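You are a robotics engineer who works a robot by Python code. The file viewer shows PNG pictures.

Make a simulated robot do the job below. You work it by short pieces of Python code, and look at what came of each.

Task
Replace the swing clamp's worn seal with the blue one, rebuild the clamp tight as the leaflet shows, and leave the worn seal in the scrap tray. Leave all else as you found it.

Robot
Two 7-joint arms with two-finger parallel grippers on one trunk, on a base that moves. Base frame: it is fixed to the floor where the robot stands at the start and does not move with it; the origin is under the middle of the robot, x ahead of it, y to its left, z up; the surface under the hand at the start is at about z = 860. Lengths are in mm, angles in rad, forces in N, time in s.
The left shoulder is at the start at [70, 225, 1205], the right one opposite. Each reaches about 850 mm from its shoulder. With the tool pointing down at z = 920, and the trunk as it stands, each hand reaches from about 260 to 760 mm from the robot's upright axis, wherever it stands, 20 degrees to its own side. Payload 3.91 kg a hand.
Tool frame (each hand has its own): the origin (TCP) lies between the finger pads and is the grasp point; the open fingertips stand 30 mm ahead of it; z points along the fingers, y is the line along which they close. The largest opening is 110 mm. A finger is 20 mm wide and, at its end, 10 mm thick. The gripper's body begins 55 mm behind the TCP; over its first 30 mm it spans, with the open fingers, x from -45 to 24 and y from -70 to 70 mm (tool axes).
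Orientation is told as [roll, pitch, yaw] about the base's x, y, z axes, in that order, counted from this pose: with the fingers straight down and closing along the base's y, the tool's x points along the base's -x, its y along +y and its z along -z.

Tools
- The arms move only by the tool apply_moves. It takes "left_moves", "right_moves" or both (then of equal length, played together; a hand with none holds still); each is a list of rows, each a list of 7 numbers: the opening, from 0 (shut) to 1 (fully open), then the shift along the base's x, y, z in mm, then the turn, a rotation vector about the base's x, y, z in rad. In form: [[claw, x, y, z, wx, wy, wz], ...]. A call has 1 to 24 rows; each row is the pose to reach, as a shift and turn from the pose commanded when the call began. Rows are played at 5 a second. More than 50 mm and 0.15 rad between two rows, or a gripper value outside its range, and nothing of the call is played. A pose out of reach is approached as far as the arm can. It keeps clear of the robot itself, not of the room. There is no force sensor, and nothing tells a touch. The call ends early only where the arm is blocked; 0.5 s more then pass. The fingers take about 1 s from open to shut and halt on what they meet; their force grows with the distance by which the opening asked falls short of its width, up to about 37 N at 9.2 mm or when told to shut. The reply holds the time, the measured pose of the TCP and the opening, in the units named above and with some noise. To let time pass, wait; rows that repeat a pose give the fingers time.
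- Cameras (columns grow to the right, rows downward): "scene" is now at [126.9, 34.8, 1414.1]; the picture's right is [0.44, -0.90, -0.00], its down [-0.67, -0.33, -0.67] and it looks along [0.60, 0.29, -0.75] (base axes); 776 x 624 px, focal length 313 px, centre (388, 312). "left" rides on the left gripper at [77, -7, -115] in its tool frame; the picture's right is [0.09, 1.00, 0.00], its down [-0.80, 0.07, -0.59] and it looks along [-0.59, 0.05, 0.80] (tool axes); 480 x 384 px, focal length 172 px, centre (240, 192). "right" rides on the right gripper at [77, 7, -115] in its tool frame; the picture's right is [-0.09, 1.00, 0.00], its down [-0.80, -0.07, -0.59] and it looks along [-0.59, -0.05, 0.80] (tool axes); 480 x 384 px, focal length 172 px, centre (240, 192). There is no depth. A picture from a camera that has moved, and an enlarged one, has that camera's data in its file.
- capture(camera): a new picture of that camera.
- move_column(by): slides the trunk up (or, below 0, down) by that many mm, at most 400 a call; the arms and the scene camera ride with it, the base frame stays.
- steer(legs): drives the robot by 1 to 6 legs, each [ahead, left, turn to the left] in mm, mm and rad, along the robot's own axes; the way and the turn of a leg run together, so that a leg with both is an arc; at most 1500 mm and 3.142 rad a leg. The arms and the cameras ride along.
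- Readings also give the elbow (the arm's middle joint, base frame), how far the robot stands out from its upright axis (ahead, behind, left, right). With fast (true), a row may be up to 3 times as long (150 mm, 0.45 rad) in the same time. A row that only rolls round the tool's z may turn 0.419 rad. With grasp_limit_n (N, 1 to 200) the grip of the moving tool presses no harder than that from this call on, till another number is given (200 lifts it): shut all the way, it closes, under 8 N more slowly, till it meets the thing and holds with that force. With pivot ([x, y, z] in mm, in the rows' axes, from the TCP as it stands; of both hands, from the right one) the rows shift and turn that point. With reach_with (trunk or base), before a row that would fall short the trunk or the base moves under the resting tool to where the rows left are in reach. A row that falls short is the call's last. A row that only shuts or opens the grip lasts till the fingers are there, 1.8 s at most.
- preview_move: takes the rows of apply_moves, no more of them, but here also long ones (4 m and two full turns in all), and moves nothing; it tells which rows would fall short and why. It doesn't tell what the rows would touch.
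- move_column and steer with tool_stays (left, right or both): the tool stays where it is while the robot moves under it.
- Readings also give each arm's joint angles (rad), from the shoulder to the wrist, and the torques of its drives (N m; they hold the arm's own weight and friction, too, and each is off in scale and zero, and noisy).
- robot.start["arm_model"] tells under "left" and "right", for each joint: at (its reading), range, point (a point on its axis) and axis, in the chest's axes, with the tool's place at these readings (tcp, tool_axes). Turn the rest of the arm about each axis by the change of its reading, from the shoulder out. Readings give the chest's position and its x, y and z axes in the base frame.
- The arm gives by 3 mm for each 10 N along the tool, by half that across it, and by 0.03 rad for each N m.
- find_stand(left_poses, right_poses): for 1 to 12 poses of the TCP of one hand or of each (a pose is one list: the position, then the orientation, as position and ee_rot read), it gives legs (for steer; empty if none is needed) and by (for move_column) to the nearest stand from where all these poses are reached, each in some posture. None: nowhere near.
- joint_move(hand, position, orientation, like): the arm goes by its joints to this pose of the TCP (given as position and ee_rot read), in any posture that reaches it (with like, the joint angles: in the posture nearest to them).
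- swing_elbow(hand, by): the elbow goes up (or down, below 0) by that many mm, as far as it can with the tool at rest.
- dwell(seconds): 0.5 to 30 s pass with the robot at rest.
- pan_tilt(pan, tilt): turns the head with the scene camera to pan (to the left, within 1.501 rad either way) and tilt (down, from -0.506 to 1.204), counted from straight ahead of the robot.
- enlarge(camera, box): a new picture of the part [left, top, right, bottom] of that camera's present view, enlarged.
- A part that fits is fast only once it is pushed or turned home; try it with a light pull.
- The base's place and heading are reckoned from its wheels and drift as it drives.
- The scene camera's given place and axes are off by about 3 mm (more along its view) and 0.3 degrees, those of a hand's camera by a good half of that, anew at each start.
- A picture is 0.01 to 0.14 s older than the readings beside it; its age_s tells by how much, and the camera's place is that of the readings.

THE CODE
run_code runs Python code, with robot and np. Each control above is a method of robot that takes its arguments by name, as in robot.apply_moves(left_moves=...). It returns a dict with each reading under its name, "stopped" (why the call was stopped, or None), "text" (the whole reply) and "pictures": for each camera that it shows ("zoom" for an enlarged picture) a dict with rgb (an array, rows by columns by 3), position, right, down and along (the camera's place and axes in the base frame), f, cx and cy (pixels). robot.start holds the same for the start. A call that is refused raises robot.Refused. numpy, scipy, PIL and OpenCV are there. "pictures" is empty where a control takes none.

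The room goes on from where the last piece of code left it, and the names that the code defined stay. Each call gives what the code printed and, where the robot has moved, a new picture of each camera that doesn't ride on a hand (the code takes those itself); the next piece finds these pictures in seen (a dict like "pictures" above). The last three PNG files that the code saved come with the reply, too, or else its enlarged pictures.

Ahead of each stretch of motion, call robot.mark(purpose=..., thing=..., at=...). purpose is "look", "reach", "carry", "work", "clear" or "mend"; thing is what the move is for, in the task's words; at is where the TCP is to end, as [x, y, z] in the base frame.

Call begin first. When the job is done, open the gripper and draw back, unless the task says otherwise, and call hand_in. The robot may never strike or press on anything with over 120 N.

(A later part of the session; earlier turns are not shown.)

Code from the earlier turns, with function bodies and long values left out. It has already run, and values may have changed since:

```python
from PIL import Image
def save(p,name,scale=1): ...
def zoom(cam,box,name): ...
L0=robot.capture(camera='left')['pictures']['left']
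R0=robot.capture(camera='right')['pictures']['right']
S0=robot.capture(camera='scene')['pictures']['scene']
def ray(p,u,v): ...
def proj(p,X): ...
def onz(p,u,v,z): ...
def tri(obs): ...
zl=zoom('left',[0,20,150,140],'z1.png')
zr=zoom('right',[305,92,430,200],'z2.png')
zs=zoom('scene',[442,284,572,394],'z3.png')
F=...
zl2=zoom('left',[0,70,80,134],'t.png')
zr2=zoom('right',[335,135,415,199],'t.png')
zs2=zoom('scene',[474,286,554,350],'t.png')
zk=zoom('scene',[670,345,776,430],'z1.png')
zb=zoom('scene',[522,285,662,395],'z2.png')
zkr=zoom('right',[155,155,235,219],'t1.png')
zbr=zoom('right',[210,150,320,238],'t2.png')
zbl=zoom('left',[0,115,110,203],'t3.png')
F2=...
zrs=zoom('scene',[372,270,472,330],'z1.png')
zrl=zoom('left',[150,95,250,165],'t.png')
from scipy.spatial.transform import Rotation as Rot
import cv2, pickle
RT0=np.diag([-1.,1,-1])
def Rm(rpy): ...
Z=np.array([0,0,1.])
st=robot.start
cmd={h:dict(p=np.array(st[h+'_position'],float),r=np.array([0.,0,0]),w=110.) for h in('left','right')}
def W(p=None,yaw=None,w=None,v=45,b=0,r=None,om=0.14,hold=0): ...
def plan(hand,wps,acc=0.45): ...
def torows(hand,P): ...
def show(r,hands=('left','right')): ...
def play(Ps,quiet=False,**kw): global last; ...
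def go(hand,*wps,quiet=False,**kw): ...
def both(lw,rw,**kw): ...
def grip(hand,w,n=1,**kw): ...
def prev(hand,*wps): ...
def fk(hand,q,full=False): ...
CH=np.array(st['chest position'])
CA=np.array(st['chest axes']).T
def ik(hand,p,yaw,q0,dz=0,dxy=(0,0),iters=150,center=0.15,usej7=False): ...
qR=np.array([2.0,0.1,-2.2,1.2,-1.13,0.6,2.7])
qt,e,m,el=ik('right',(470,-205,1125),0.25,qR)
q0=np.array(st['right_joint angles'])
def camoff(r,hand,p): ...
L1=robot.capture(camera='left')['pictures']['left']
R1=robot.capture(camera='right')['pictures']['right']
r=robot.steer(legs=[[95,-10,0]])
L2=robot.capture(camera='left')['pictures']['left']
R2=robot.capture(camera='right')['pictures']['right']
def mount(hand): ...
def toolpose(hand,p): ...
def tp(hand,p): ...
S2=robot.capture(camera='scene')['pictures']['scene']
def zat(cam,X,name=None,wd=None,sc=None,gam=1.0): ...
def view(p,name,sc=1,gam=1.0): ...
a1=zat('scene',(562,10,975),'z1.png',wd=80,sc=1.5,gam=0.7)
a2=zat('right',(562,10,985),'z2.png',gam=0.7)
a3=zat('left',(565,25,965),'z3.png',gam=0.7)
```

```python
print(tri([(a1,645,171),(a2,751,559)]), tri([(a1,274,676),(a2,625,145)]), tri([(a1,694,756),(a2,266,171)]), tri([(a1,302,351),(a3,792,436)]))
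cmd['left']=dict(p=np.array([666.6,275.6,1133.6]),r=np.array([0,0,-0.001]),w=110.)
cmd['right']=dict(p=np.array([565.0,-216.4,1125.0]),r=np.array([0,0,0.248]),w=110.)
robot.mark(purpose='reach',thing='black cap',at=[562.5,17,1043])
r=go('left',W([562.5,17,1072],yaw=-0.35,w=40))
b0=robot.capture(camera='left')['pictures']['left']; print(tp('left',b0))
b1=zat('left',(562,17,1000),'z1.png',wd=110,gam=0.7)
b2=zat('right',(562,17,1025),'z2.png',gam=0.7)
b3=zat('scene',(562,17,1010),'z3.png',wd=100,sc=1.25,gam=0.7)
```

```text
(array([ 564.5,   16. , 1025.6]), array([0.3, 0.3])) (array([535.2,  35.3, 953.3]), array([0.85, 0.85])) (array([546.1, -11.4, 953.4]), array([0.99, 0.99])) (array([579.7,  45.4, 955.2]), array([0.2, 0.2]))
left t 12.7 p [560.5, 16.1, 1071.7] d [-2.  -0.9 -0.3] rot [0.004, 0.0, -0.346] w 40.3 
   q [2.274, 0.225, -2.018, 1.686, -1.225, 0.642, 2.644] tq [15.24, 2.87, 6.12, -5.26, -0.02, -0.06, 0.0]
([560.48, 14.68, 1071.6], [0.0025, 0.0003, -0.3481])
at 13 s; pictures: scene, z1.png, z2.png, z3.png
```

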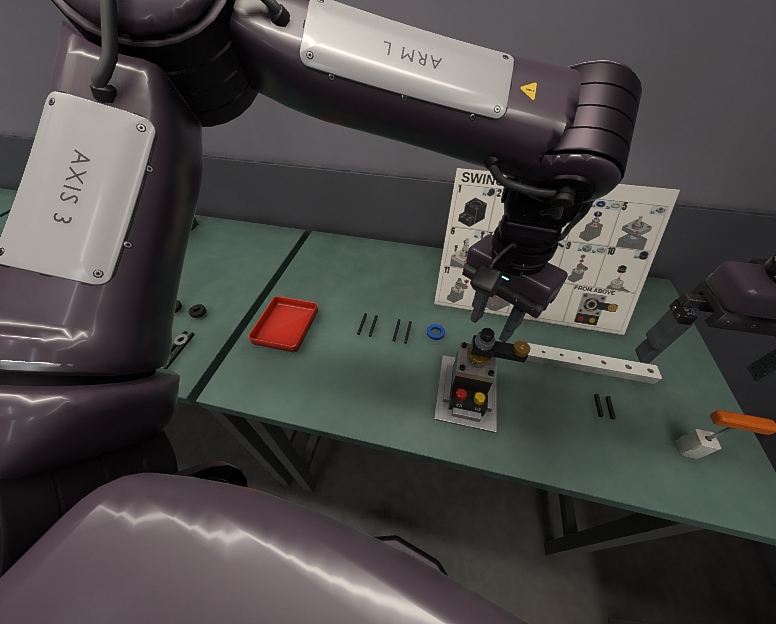

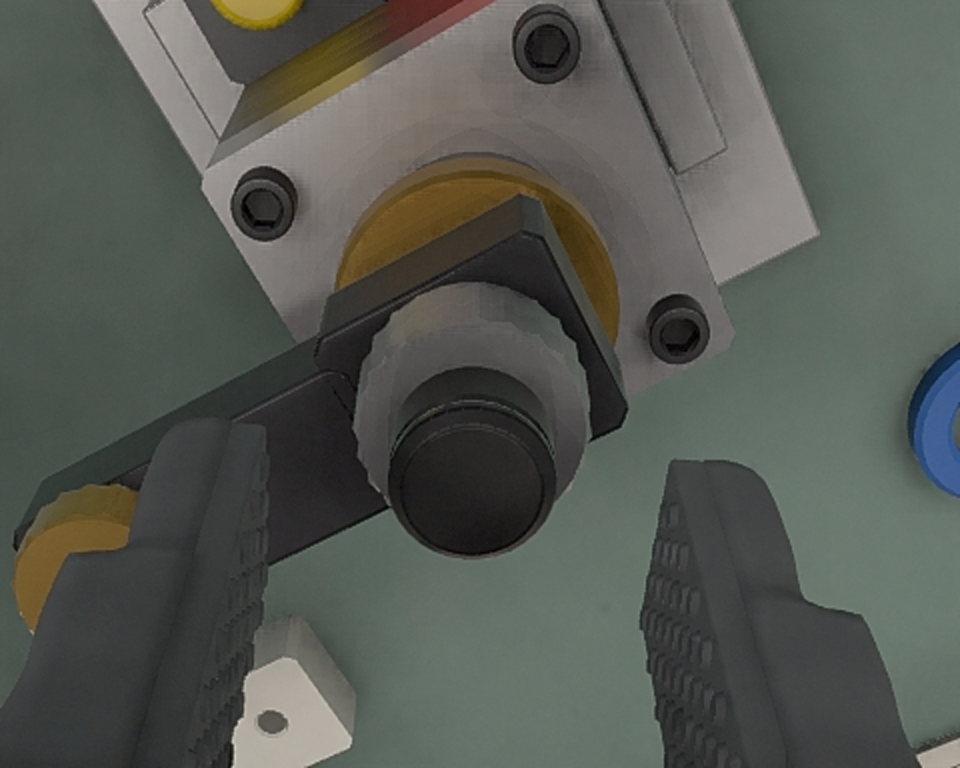

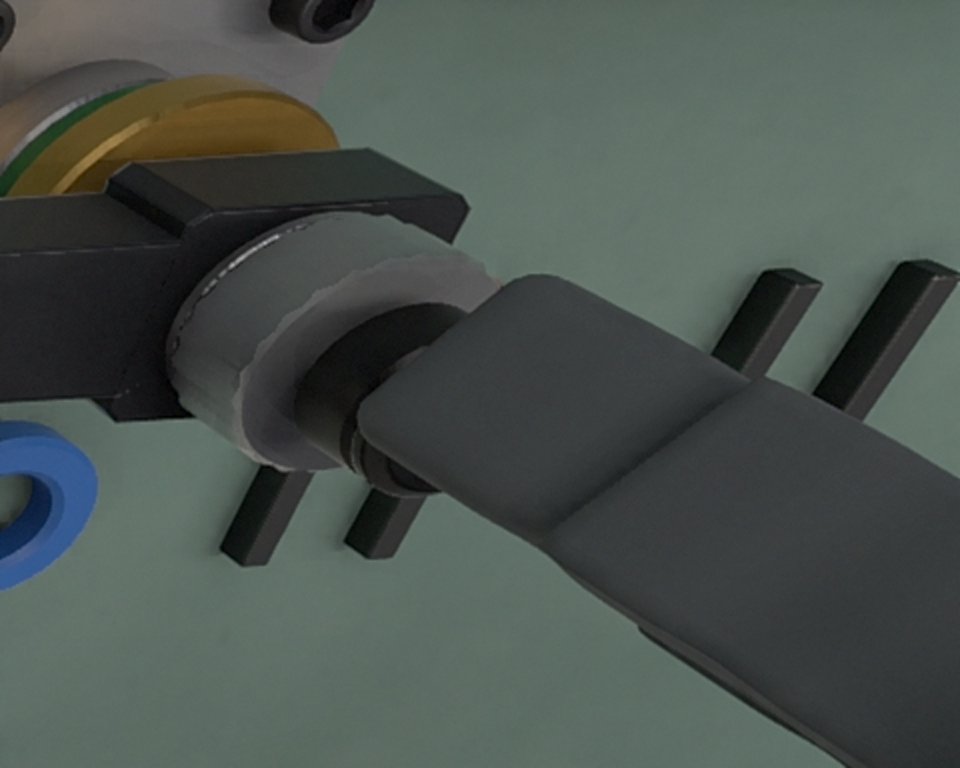

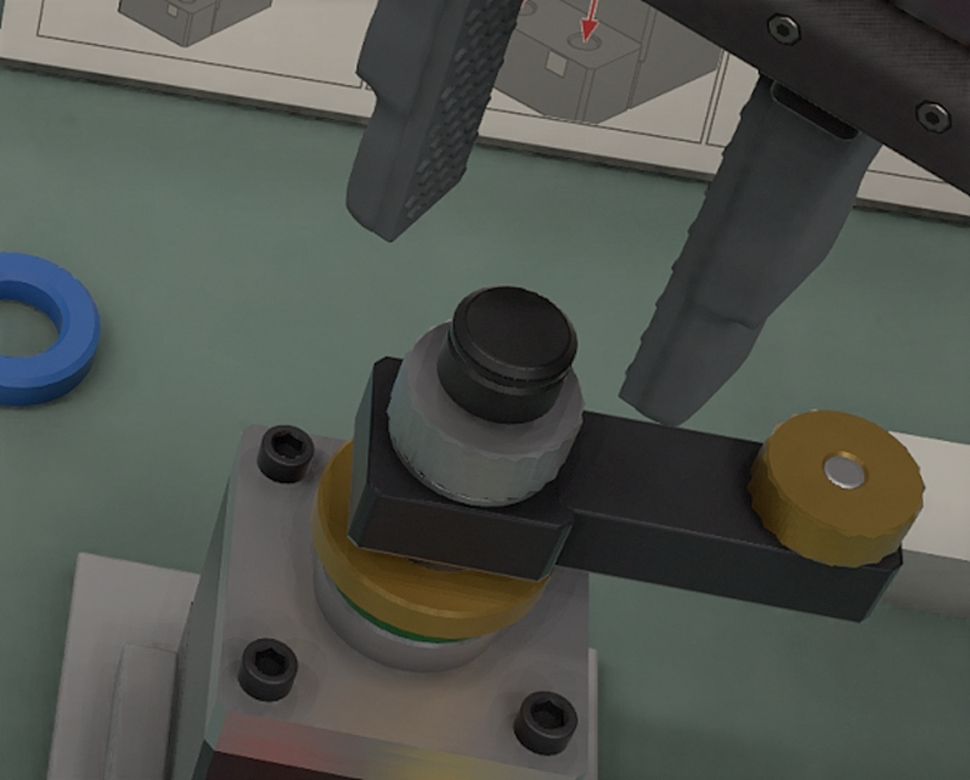

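```python
c1=zat('left',(690,-90,880),'z1.png',wd=110,gam=0.7)
c2=zat('right',(700,-135,880),'z2.png',wd=100,gam=0.7)
c3=zat('scene',(712,-190,880),'z3.png',wd=150,sc=1.25,gam=0.7)
```

```text
at 13 s; pictures: z1.png, z2.png, z3.png
```

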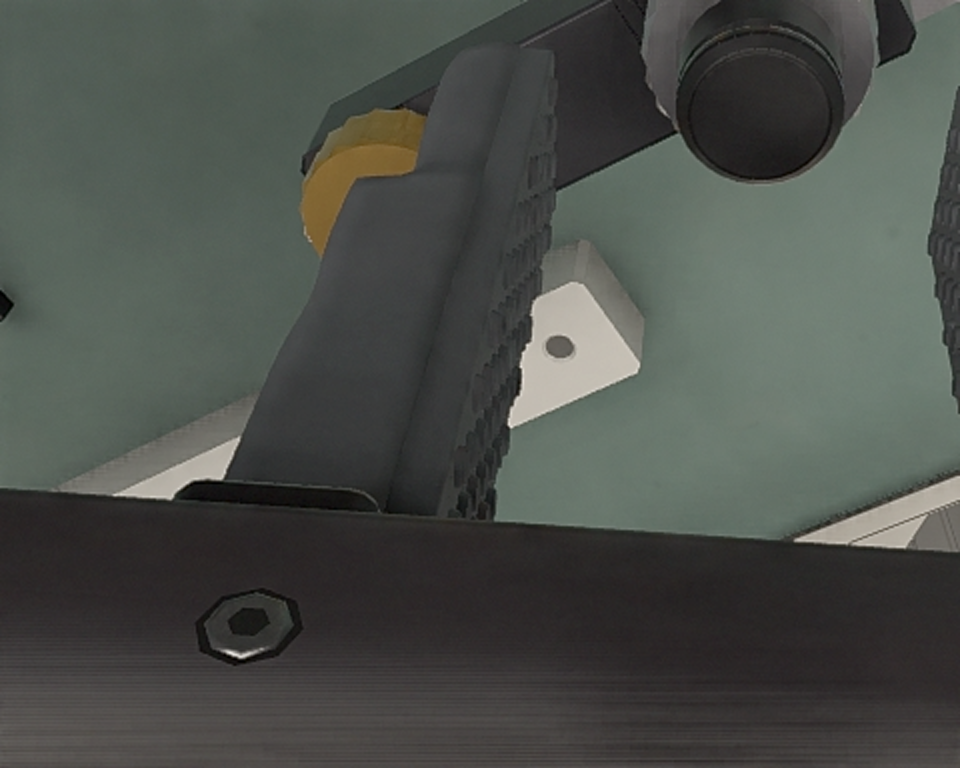

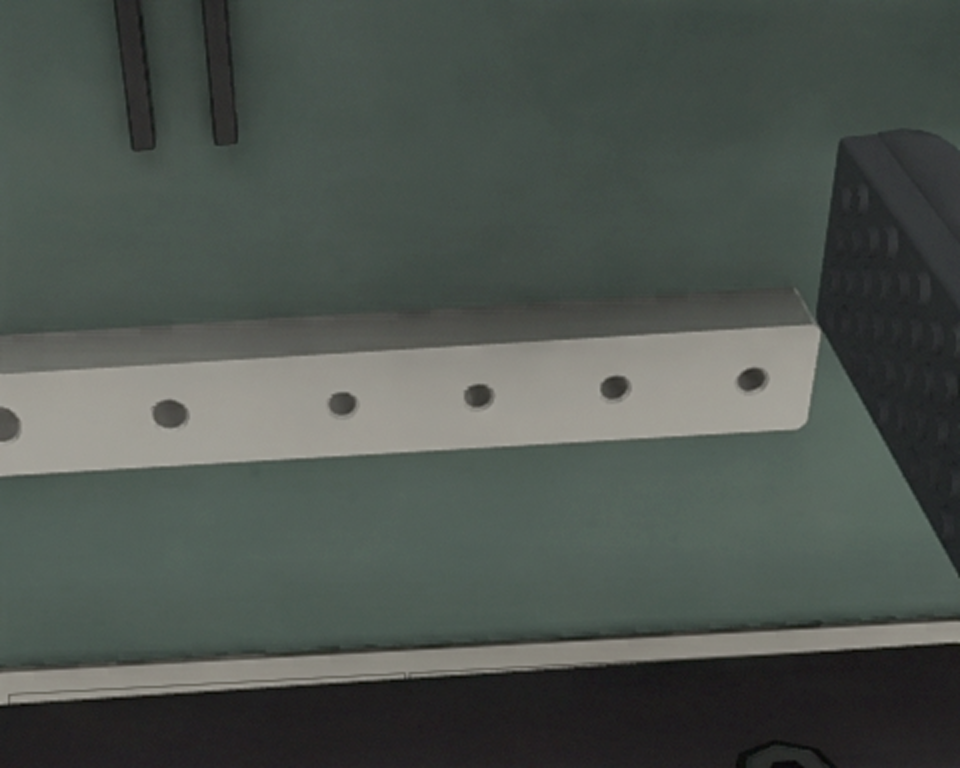

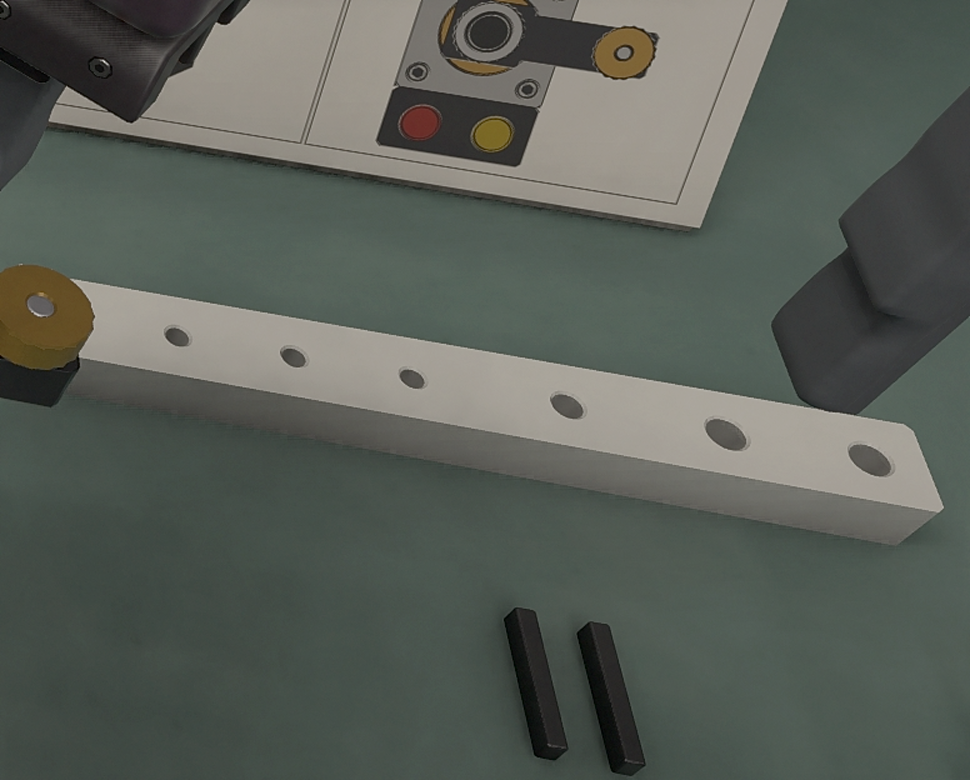

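```python
c4=zat('left',(505,5,890),'z1.png',wd=90,gam=0.7)
c5=zat('right',(505,5,885),'z2.png',wd=80,gam=0.7)
c6=zat('scene',(560,70,870),'z3.png',wd=150,sc=1.25,gam=0.7)
```

```text
at 13 s; pictures: z1.png, z2.png, z3.png
```

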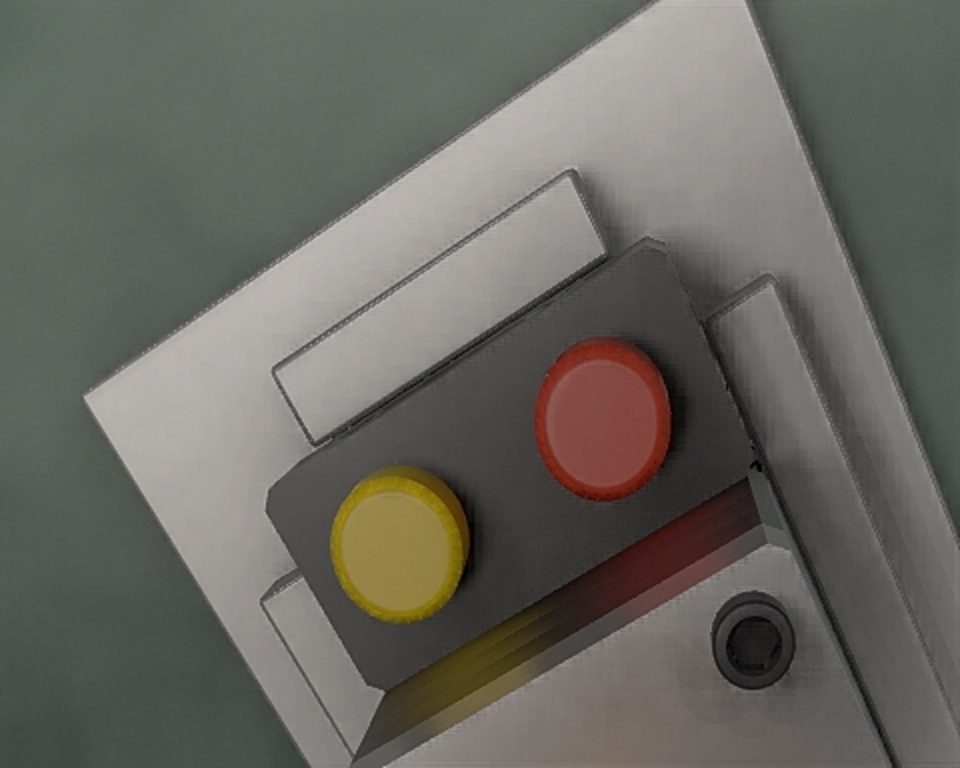

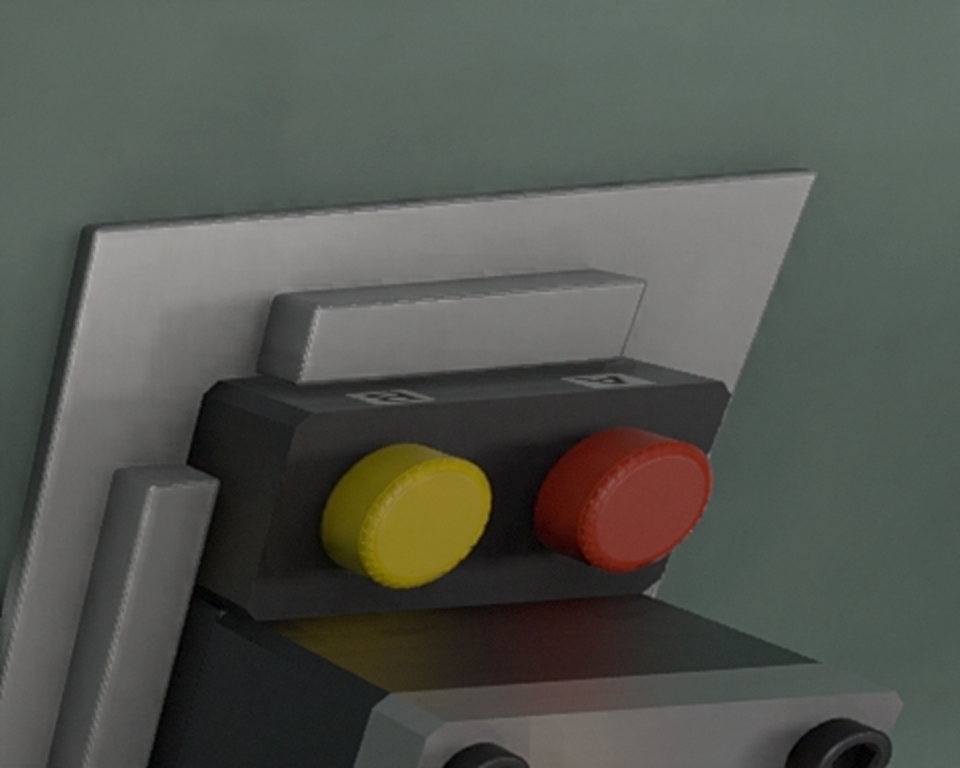

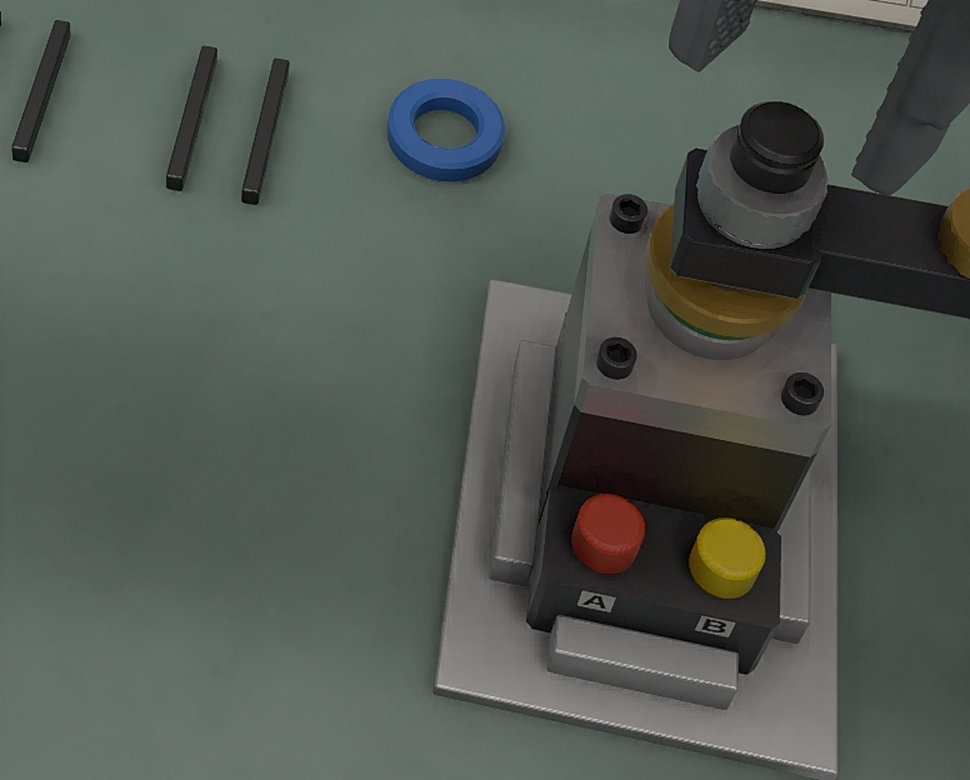

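```python
c7=zat('left',(635,190,865),'z1.png',wd=110,gam=0.7)
c8=zat('right',(610,-345,940),'z2.png',wd=80,gam=0.7)
c9=zat('scene',(610,-353,930),'z3.png',wd=120,sc=1.25,gam=0.7)
```

```text
at 13 s; pictures: z1.png, z2.png, z3.png
```

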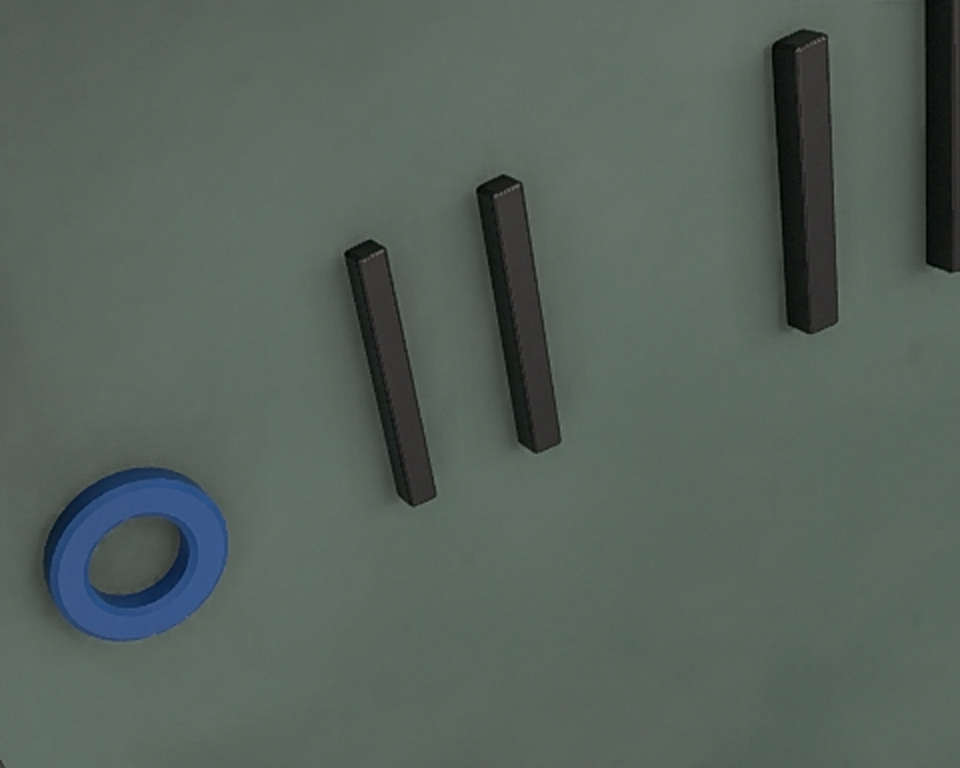

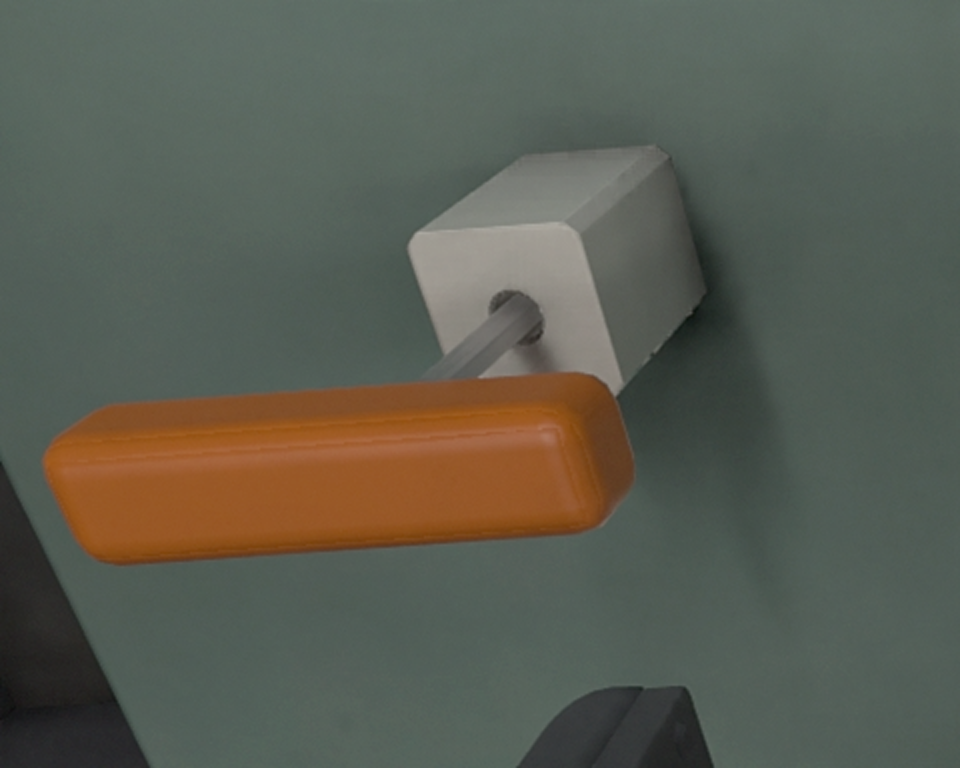

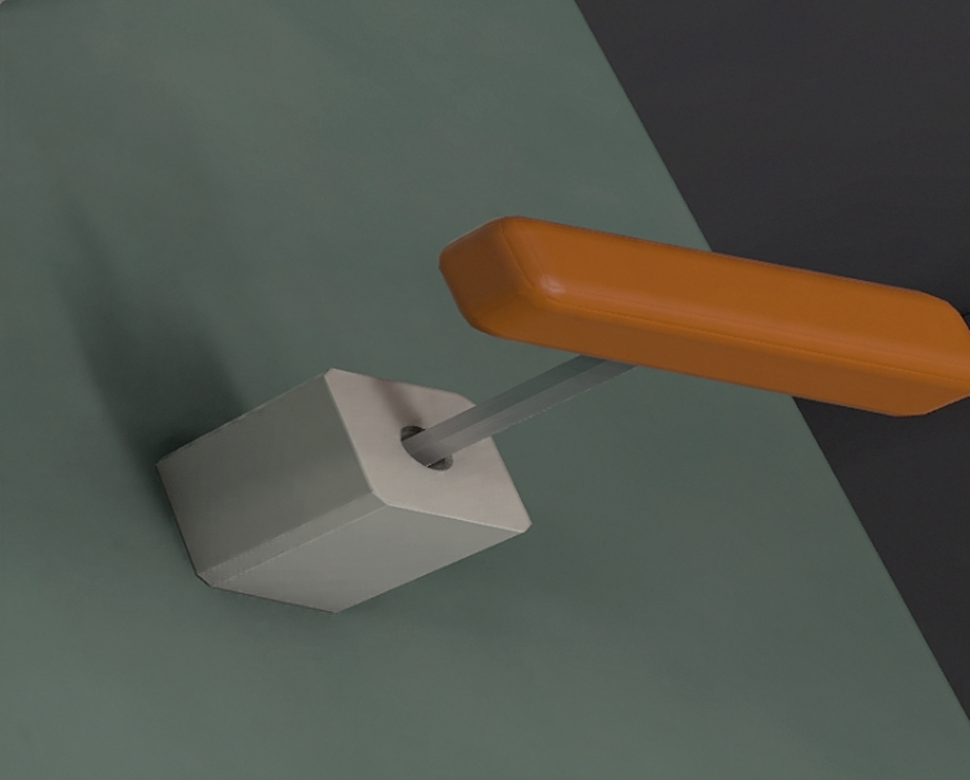

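```python
from scipy.optimize import least_squares
for p in (zl,zl2,zbl,zrl,L0): p['cam']='left'; p['ep']=0
for p in (zr,zr2,zbr,zkr,R0): p['cam']='right'; p['ep']=0
for p in (zs,zs2,zb,zk,zrs,S0): p['cam']='scene'; p['ep']=0
OBS=[]
def ob(p,**kw):
    for k,(u,v) in kw.items(): OBS.append((k,p,u,v))
for k,o in list(F.items())+list(F2.items()):
    if k in('keycorner','blk_bot') or k.startswith('rail'): continue
    for p,u,v in o: OBS.append((k,p,u,v))
ob(zl2,cap=(174/2,501/2),scrNL=(819/2,122/2),scrNR=(463/2,185/2))
ob(zr2,cap=(724/2,623/2),scrNL=(593/2,178/2),scrNR=(246/2,271/2))
ob(zs2,cap=(494/1.5,145/1.5),scrNL=(137/1.5,640/1.5),scrNR=(521/1.5,706/1.5),scrFL=(147/1.5,368/1.5),knob=(941/1.5,347/1.5))
ob(a1,cap=(645,171),scrNL=(274,676),scrNR=(694,756),scrFL=(302,351),knob=(1143,391))
ob(a2,cap=(751,559),scrNL=(625,145),scrNR=(266,171),knob=(145,514),seal=(280,664))
ob(a3,scrFL=(792,436),scrFR=(391,523))
ob(b1,cap=(472,489),scrNL=(547,47),scrNR=(262,209),scrFL=(680,335),h1=(272,722),plateFL=(819,235))
ob(b3,cap=(516,326),scrNL=(270,662),scrNR=(548,715),scrFL=(288,446),knob=(844,472),plateFL=(79,553))
ob(c1,h1=(560,347),cap=(760,114))
ob(c2,h1=(752,380),h2=(615,388),h3=(479,396),h4=(342,404),h5=(170,414))
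ob(c3,h2=(178,336),h3=(293,356),h4=(412,378),h5=(567,406),h6=(727,434),h7=(870,460))
ob(c4,plateNR=(84,399),red=(603,423),yel=(397,550),scrNL=(754,646))
ob(c5,plateNR=(94,231),plateNL=(816,174),red=(651,507),yel=(430,524))
ob(c6,plateNL=(434,688),plateFL=(491,281),red=(611,521),yel=(729,545),seal=(446,122))
ob(c7,seal=(139,561)); ob(c8,keyhole=(516,317)); ob(c9,keyhole=(427,448))
CAL={c:np.zeros(6) for c in('scene','left','right')}; PT={}; SHOT={}; DR=np.zeros(3)
def skey(p): return (p['cam'],)+tuple(np.round(p['position'],1))+tuple(np.round(p['along'],4))
def corr(p,cal=None,sh=None,dr=None):
    cal=CAL[p['cam']] if cal is None else cal
    if sh is None: sh=SHOT.get(skey(p),np.zeros(6))
    C=np.array([p['right'],p['down'],p['along']]).T; u,s,vt=np.linalg.svd(C); C=u@vt
    pos=p['position']+C@cal[:3]+sh[:3]; C=Rot.from_rotvec(sh[3:]).as_matrix()@C@Rot.from_rotvec(cal[3:]).as_matrix()
    if p.get('ep',1)==0:
        d=DR if dr is None else dr; Rz=Rm([0,0,d[2]]); pos=Rz@pos+[d[0],d[1],0]; C=Rz@C
    q=dict(p); q.update(position=pos,right=C[:,0],down=C[:,1],along=C[:,2]); return q
def bundle(sp=0.25,sr=0.0006,verbose=True):
    global DR
    names=sorted({o[0] for o in OBS}); shots=sorted({skey(o[1]) for o in OBS}); cams=['scene','left','right']
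    rep={}
    for o in OBS: rep.setdefault(skey(o[1]),o[1])
    for k in names:
        if k not in PT:
            oo=[(p,u,v) for n,p,u,v in OBS if n==k]
            PT[k]=tri(oo)[0] if len({skey(o[0]) for o in oo})>1 else onz(*oo[0],954 if k.startswith('scr') else 879)
    x0=np.r_[np.concatenate([CAL[c] for c in cams]),DR,np.zeros(6*len(shots)),np.concatenate([PT[k] for k in names])]
    si=np.array([shots.index(skey(o[1])) for o in OBS]); ni=np.array([names.index(o[0]) for o in OBS])
    uv=np.array([[(u-p['cx'])/p['f'],(v-p['cy'])/p['f']] for _,p,u,v in OBS]); sg=np.array([1.3/p['f'] for _,p,u,v in OBS])
    def f(x,raw=False):
        cal={c:x[6*i:6*i+6] for i,c in enumerate(cams)}; dr=x[18:21]; sh=x[21:21+6*len(shots)].reshape(-1,6); P=x[21+6*len(shots):].reshape(-1,3)
        qs=[corr(rep[s],cal[s[0]],sh[i],dr) for i,s in enumerate(shots)]
        pos=np.array([q['position'] for q in qs]); C=np.array([[q['right'],q['down'],q['along']] for q in qs])
        d=np.einsum('nij,nj->ni',C[si],P[ni]-pos[si]); e=d[:,:2]/d[:,2:]-uv
        if raw: return e*d[:,2:]
        R=[(e/sg[:,None]).ravel()]
        R.append(cal['scene']/np.r_[[2,2,4],[0.004]*3]); R+= [cal[c]/np.r_[[1.2,1.2,2],[0.0025]*3] for c in cams[1:]]
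        R.append(dr/[2,2,0.003]); R.append((sh/np.r_[[sp]*3,[sr]*3]).ravel())
        g=dict(zip(names,P)); s=[g['scr'+k] for k in('NL','NR','FR','FL')]; c=np.mean(s,0)
        for i in range(4): R.append((np.cross(Z,s[i]-c)-(s[(i+1)%4]-c))/0.1)
        R.append((g['cap']-c)[:2]/0.15)
        hs=[g[k] for k in names if k[0]=='h' and k[1].isdigit()]; R.append(np.array([q[2]-hs[0][2] for q in hs[1:]])/0.1)
        R.append(np.array([g['plateNL'][2]-g['plateNR'][2],g['plateFL'][2]-g['plateNR'][2]])/0.2)
        return np.concatenate(R)
    s=least_squares(f,x0,loss='soft_l1',x_scale='jac'); x=s.x
    for i,c in enumerate(cams): CAL[c]=x[6*i:6*i+6]
    DR=x[18:21]
    for i,k in enumerate(shots): SHOT[k]=x[21+6*i:27+6*i]
    for k,P in zip(names,x[21+6*len(shots):].reshape(-1,3)): PT[k]=P
    sd=np.sqrt(np.diag(np.linalg.inv(s.jac.T@s.jac)))
    if verbose:
        print('cost',round(s.cost,1),'n',len(s.fun)-len(x))
        for i,c in enumerate(cams): print(c,CAL[c][:3],CAL[c][3:]*1000,'sd',sd[6*i:6*i+3],sd[6*i+3:6*i+6]*1000)
        print('drift',DR*[1,1,1000])
        for k,d in zip(names,sd[21+6*len(shots):].reshape(-1,3)): print(k,PT[k],d)
        e=f(x,True); print('rms mm',np.sqrt((e**2).mean()), [(o[0],o[1]['cam'],ee.round(1).tolist()) for o,ee in zip(OBS,e) if np.abs(ee).max()>0.6])
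        for k in shots: print(k[:4],SHOT[k][:3],SHOT[k][3:]*1000)
bundle()
```

```text
cost 57.7 n 176
scene [1.95 0.79 0.11] [ 1.7  -1.54 -4.09] sd [1.18 1.19 1.61] [1.85 1.96 1.66]
left [-0.39 -0.32 -0.41] [-2.93 -0.19 -1.31] sd [0.87 0.9  1.61] [2.02 1.45 1.37]
right [-0.97 -0.46 -3.65] [ 0.86 -1.89 -1.99] sd [1.3  0.96 1.67] [1.85 2.25 1.79]
drift [ 0.25 -0.54 -0.82]
cap [ 563.04   14.83 1027.99] [1.23 0.91 1.64]
h1 [685.42 -68.22 879.88] [1.61 1.14 1.95]
h2 [ 693.67 -102.25  879.89] [1.63 1.2  1.95]
h3 [ 701.64 -136.23  879.89] [1.67 1.26 1.95]
h4 [ 709.68 -170.54  879.89] [1.72 1.32 1.95]
h5 [ 719.83 -214.25  879.88] [1.78 1.42 1.95]
h6 [ 730.26 -258.27  879.88] [1.87 1.56 1.95]
h7 [ 739.02 -296.93  879.88] [1.98 1.69 1.95]
keyhole [ 609.37 -354.24  909.58] [1.67 1.74 2.16]
knob [ 576.2   -41.62 1006.65] [1.27 0.97 1.65]
plateFL [604.02  81.62 864.87] [1.43 1.   1.97]
plateNL [468.42  50.09 864.84] [1.18 0.93 1.97]
plateNR [493.62 -56.43 864.86] [1.22 1.   1.96]
red [512.51  20.88 909.59] [1.2  0.92 1.89]
scrFL [580.73  44.79 955.61] [1.26 0.93 1.73]
scrFR [591.68  -1.88 955.66] [1.29 0.97 1.73]
scrNL [534.09  33.88 955.62] [1.19 0.9  1.73]
scrNR [545.   -12.76 955.65] [1.22 0.94 1.73]
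seal [657.13 117.08 867.09] [1.54 1.1  2.15]
yel [519.79 -10.14 909.48] [1.22 0.95 1.87]
rms mm 0.3015783709350972 [('cap', 'right', [0.9, 1.3]), ('red', 'left', [-0.6, -0.2]), ('red', 'right', [0.9, 0.2]), ('yel', 'right', [1.5, 0.4]), ('yel', 'scene', [0.3, -0.8]), ('scrNL', 'right', [0.8, 0.9]), ('scrNR', 'left', [-0.4, 0.7]), ('scrNR', 'right', [0.4, 0.7]), ('scrFL', 'left', [-0.6, -0.0]), ('plateNR', 'right', [0.1, 0.9]), ('plateFL', 'left', [1.0, -0.2]), ('plateNL', 'scene', [0.1, -0.6])]
('left', np.float64(486.0), np.float64(34.2), np.float64(1186.6)) [-0.12  0.07  0.01] [-0.   -0.01 -0.17]
('left', np.float64(494.0), np.float64(279.7), np.float64(1247.8)) [ 0.02 -0.08  0.04] [-0.21  0.06  0.15]
('left', np.float64(590.0), np.float64(269.2), np.float64(1248.7)) [ 0.1   0.03 -0.06] [ 0.17 -0.16  0.07]
('right', np.float64(394.4), np.float64(-209.1), np.float64(1244.2)) [-0.17  0.11  0.08] [0.34 0.18 0.02]
('right', np.float64(489.1), np.float64(-228.4), np.float64(1239.8)) [0.36 0.03 0.13] [ 0.15 -0.44 -0.34]
('right', np.float64(489.4), np.float64(-228.8), np.float64(1239.4)) [-0.07 -0.15 -0.28] [-1.02  0.14  0.34]
('scene', np.float64(126.9), np.float64(34.8), np.float64(1414.1)) [ 0.15 -0.03 -0.01] [ 0.27 -0.16  0.04]
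('scene', np.float64(221.7), np.float64(22.9), np.float64(1414.2)) [-0.09  0.07 -0.02] [-0.23  0.11  0.1 ]
('scene', np.float64(222.9), np.float64(24.1), np.float64(1414.5)) [-0.04 -0.06  0.02] [-0.04  0.01 -0.06]
at 13 s; pictures: none, as the robot has not moved
```

```python
for p,uv in((a1,(274,676)),(b3,(270,662))): print(onz(p,*uv,955.6))
for p,uv in((a1,(694,756)),(b3,(548,715))): print(onz(p,*uv,955.6))
def rect(p,z,c,half=40,res=0.1,ang=0):
    n=int(2*half/res); g=(np.arange(n)+0.5)*res-half
    Uu=np.array([np.cos(ang),np.sin(ang),0]);Vv=np.array([-np.sin(ang),np.cos(ang),0])
    X=np.array([c[0],c[1],z])-g[:,None,None]*Uu-g[None,:,None]*Vv
    uv=proj(p,X)-0.5
    return cv2.remap(p['rgb'],uv[...,0].astype(np.float32),uv[...,1].astype(np.float32),cv2.INTER_CUBIC)
def shift(p,q,z,c,half=15):
    A=cv2.cvtColor(rect(p,z,c,half),cv2.COLOR_RGB2GRAY).astype(np.float32);B=cv2.cvtColor(rect(q,z,c,half),cv2.COLOR_RGB2GRAY).astype(np.float32)
    (sx,sy),_=cv2.phaseCorrelate(A,B,cv2.createHanningWindow(A.shape,cv2.CV_32F)); return np.array([-sy,-sx])*0.1
print('scene',shift(a1,b3,955.6,(540,10)),'right',shift(a2,b2,990,(552,12)))
print(a2['position'],b2['position'],a2['along'].tolist(),b2['along'].tolist())
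AXc=np.mean([PT['scr'+k] for k in('NL','NR','FR','FL')],0); print(AXc, np.arctan2(*(PT['scrFL']-PT['scrNL'])[1::-1]))
def circ(p,c,r,z,n=90):
    t=np.linspace(0,2*np.pi,n); return proj(p,np.c_[c[0]+r*np.cos(t),c[1]+r*np.sin(t),np.full(n,z)])
def over(p,items,name,raw=False):
    q=p if raw else corr(p); im=p['rgb'].copy(); cols=[(255,60,60),(60,255,60),(80,160,255),(255,255,0),(255,0,255),(0,255,255)]
    for i,it in enumerate(items):
        if isinstance(it,tuple): uv=circ(q,*it,n=60)
        else: uv=proj(q,it)
        for u,v in uv.reshape(-1,2): cv2.circle(im,(int(round((u-.5)*16)),int(round((v-.5)*16))),16,cols[i%6],-1,cv2.LINE_AA,4)
    Image.fromarray(im).save(name)
def rz(p,u,v,c=None):
    c=AXc if c is None else c
    o,d=ray(corr(p),u,v); return o,d
def fitcirc(pts,c=None,r0=15,z0=1000,free=False):
    c=AXc if c is None else c
    def f(x):
        cc=x[2:4] if free else c[:2]
        return [np.linalg.norm(onz(corr(p),u,v,x[1])[:2]-cc)-x[0] for p,u,v in pts]
    s=least_squares(f,[r0,z0]+(list(c[:2]) if free else [])); return s.x.round(2),np.abs(s.fun).max().round(2)
print('nut top',fitcirc([(a1,480,265),(a1,548,355),(a1,680,366),(a1,747,290),(a2,524,560),(a2,640,408),(a2,745,393),(b1,357,420),(b1,590,430),(b1,475,320)]))
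print('cap bottom',fitcirc([(a1,620,316),(a1,545,270),(a1,700,290),(a2,590,520),(a2,680,448),(b1,472,367)],r0=10))
print('washer bottom',fitcirc([(a1,595,443),(a1,500,404),(a1,680,420),(a2,455,490),(a2,520,392),(a3,113,200),(a3,75,30)]))
print('brass top',fitcirc([(a1,535,610),(a1,400,552),(a1,660,580),(a2,480,235),(a2,375,312),(a3,478,260),(a3,420,110)],r0=21,z0=970))
print('brass bot',fitcirc([(a1,535,641),(a1,420,600),(a1,640,616),(a2,470,217),(a2,350,282),(a3,539,280),(a3,490,110)],r0=21,z0=965))
print('boss bot',fitcirc([(a1,510,690),(a1,400,652),(a1,600,658),(a2,390,201),(a2,280,256),(a3,650,300),(a3,590,120)],r0=18,z0=950))
print('hub top corners',tri([(corr(a1),441,421),(corr(a2),752,336),(corr(b1),524,232)]),tri([(corr(a1),716,470),(corr(a2),494,353),(corr(b1),324,338)]))
print('hub bot corners',tri([(corr(a1),411,505),(corr(a2),655,289),(corr(b1),521,194)]),tri([(corr(a1),681,554),(corr(a2),418,303),(corr(b1),330,296)]))
print('cover corner',tri([(corr(a1),210,749),(corr(a2),668,76),(corr(c4),768,543)]),tri([(corr(a1),190,811),(corr(a2),590,49),(corr(c4),745,481)]))
```

```text
[532.72  34.91 955.6 ]
[532.75  34.76 955.6 ]
[543.51 -11.65 955.6 ]
[543.51 -11.87 955.6 ]
scene [ 0.17 -0.02] right [0.82 0.82]
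[ 489.1 -228.4 1239.8] [ 489.4 -228.8 1239.4] [0.5852, 0.0933, -0.8056] [0.5857, 0.0958, -0.8048]
[562.87  16.01 955.63] 0.2299343946625736
nut top (array([  14.67, 1011.82]), np.float64(1.41))
cap bottom (array([  10.04, 1015.57]), np.float64(1.47))
washer bottom (array([ 15.  , 998.91]), np.float64(0.87))
brass top (array([ 22.15, 976.49]), np.float64(1.61))
brass bot (array([ 20.81, 967.92]), np.float64(1.06))
boss bot (array([ 16.6, 949.9]), np.float64(0.74))
hub top corners (array([545.3,  26.2, 997.9]), array([0.27, 0.24, 0.25])) (array([552.7,  -2.6, 996.8]), array([0.44, 0.23, 0.61]))
hub bot corners (array([545.5,  26.3, 981.4]), array([0.41, 0.33, 0.24])) (array([552.2,  -2.8, 981.4]), array([0.36, 0.2 , 0.33]))
cover corner (array([525.1,  37.9, 950.3]), array([0.25, 0.3 , 0.12])) (array([523.1,  37.1, 937.2]), array([1.09, 2.39, 3.16]))
at 13 s; pictures: none, as the robot has not moved
```

```python
def act(hand,n=1):
    p=robot.capture(camera=hand)['pictures'][hand]; P,R=toolpose(hand,p)
    return P,Rot.from_matrix(R@RT0).as_euler('xyz')
def rep(hand):
    P,e=act(hand); print(hand,'cam-TCP',P.round(2),'minus cmd',(P-cmd[hand]['p']).round(2),'rp',(e[:2]*1000).round(1),'dyaw',round(((e[2]-cmd[hand]['r'][2]+np.pi)%(2*np.pi)-np.pi)*1000,1)); return P
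offL=np.array([-2.1,-1.9,-0.3])
go('left',W(np.array([562.9,16.0,1046])-offL,v=20,w=34))
rep('left')
d1=zat('left',(562.9,16,1015),'z1.png',gam=0.7)
grip('left',0)
d2=zat('left',(562.9,16,1015),'z2.png',gam=0.7); rep('left')
robot.mark(purpose='work',thing='black cap',at=[562.9,16,1052])
go('left',W(cmd['left']['p']+[0,0,6],v=5)); rep('left')
d3=zat('scene',(562,17,1005),'z3.png',wd=100,sc=1.25,gam=0.7)
```

```text
left t 13.6 p [563.0, 17.0, 1047.3] d [-2.  -0.9  1. ] rot [-0.001, -0.002, -0.348] w 34.1 
   q [2.232, 0.23, -2.047, 1.707, -1.175, 0.588, 2.667] tq [14.95, 2.78, 6.69, -5.0, 0.07, -0.1, 0.02]
left cam-TCP [ 562.05   17.28 1046.36] minus cmd [-2.95 -0.62  0.06] rp [-2.  -3.5] dyaw 3.6
left t 14.6 p [562.8, 17.3, 1047.6] d [-2.2 -0.6  1.3] rot [-0.001, -0.002, -0.348] w 18.8 
   q [2.232, 0.229, -2.047, 1.703, -1.175, 0.592, 2.663] tq [14.93, 2.73, 6.13, -5.23, -0.06, -0.04, 0.02]
left cam-TCP [ 563.65   17.38 1047.71] minus cmd [-1.35 -0.52  1.41] rp [-2.4 -3. ] dyaw 2.6
left t 15.4 p [562.9, 19.6, 1054.0] d [-2.1  1.7  1.7] rot [-0.001, -0.004, -0.348] w 18.8 
   q [2.243, 0.234, -2.04, 1.705, -1.185, 0.6, 2.66] tq [14.61, 1.97, 5.93, -5.55, -0.04, 0.1, -0.04]
left cam-TCP [ 562.7    17.32 1053.4 ] minus cmd [-2.3  -0.58  1.1 ] rp [-0.8 -4. ] dyaw 1.2
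at 15 s; pictures: scene, z1.png, z2.png, z3.png
```

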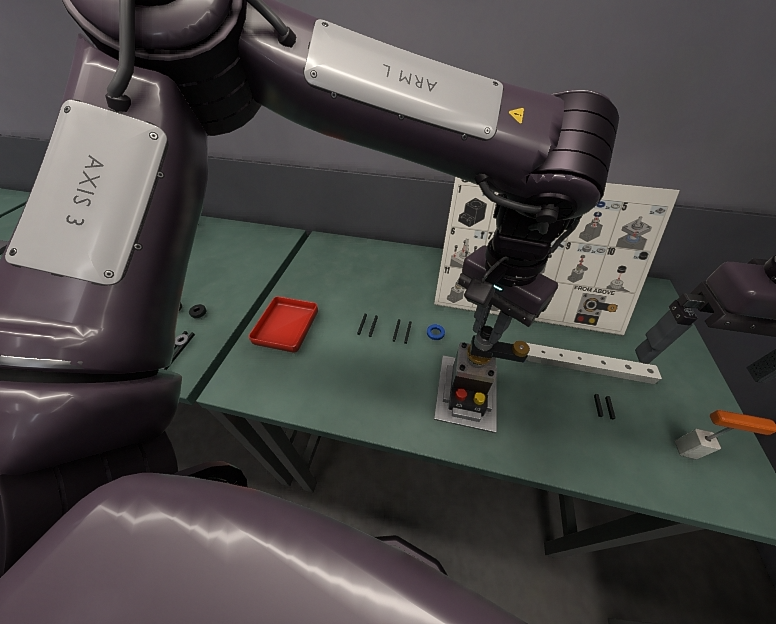

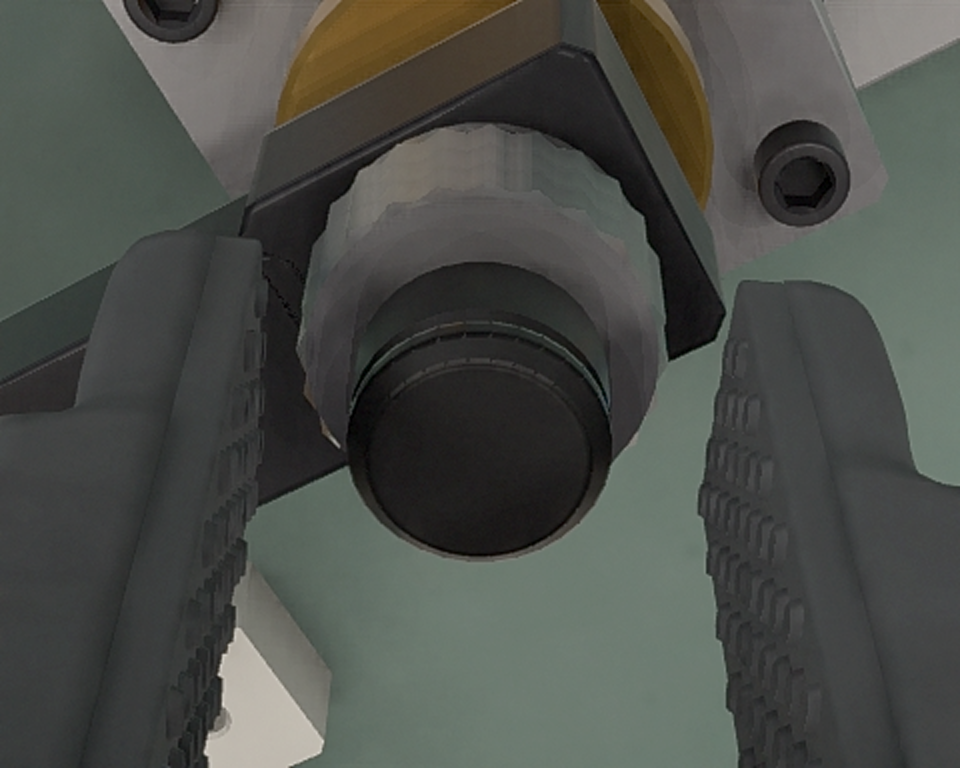

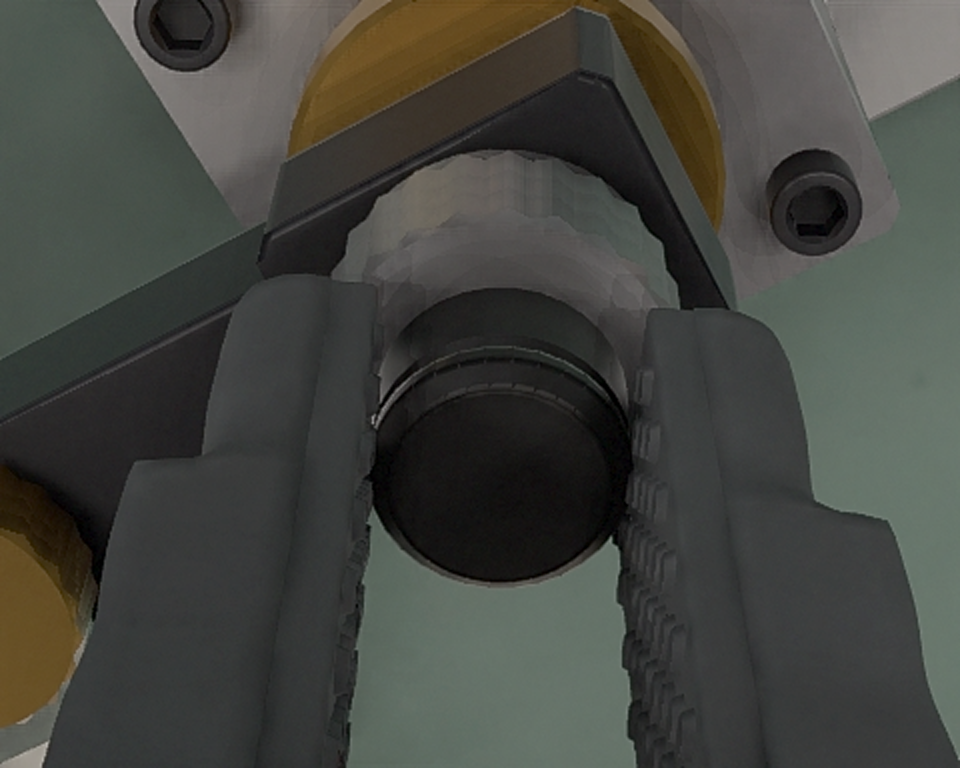

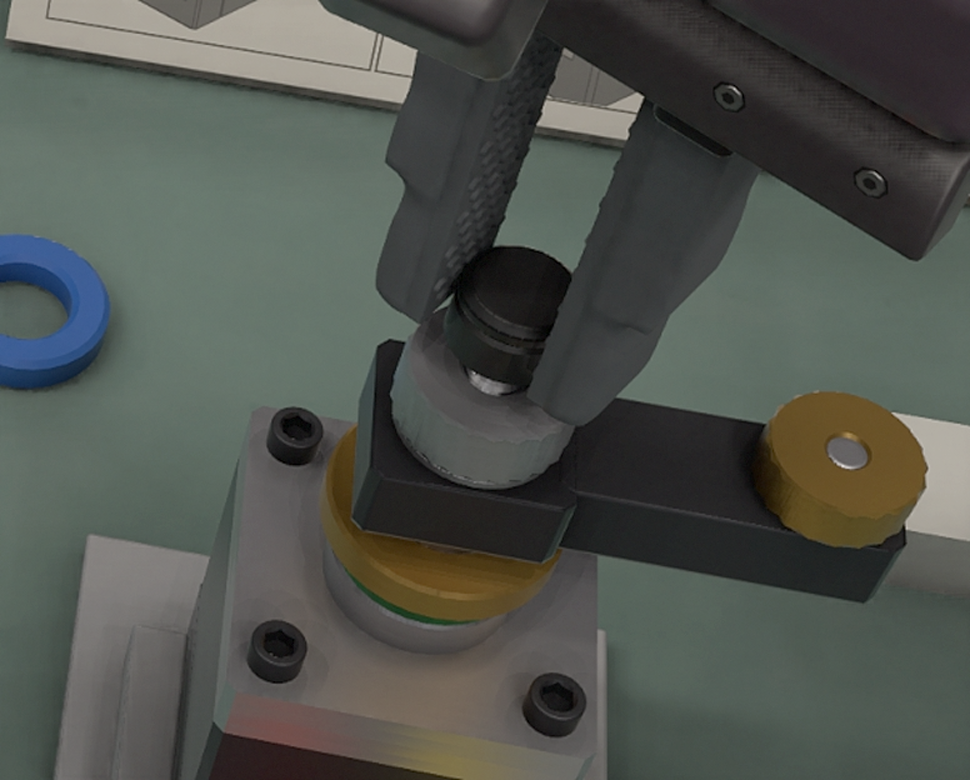

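```python
TH=0.230
U=np.array([np.cos(TH),np.sin(TH),0]); V=np.array([-np.sin(TH),np.cos(TH),0])
AX=np.array([562.9,16.0,0])
def T(u,v,z): return AX+u*U+v*V+z*Z
REC={'cap_pick':dict(p=np.array([565.0,17.9,1046.3]),yaw=-0.35)}
offL=np.array([-2.1,-0.5,1.0])
pc=T(-55,175,0); print(pc)
robot.mark(purpose='carry',thing='black cap',at=(pc+894*Z).tolist())
c=cmd['left']['p']
go('left',W(c+[0,0,14],v=14),W(c+[0,0,32],b=15),W(T(-30,110,1075),b=50),W(pc-offL+[0,0,945],b=40),W(pc-offL+[0,0,899],v=30)); rep('left')
e1=zat('left',pc+865*Z,'z1.png',gam=0.7)
e2=zat('scene',pc+870*Z,'z2.png',wd=80,sc=1.25,gam=0.7)
e3=zat('right',T(0,0,1005),'z3.png',gam=0.7)
```

```text
[469.45 173.85   0.  ]
left t 18.4 p [469.6, 174.8, 900.1] d [-2.   0.4  2.1] rot [-0.001, -0.002, -0.348] w 18.8 
   q [1.988, 0.801, -2.208, 2.197, -1.136, 0.042, 2.536] tq [11.69, -1.86, 6.69, -1.5, -0.03, 0.01, 0.01]
left cam-TCP [469.6  174.38 899.13] minus cmd [-1.95  0.02  1.13] rp [-2.1 -4.4] dyaw 1.5
at 18 s; pictures: scene, z1.png, z2.png, z3.png
```

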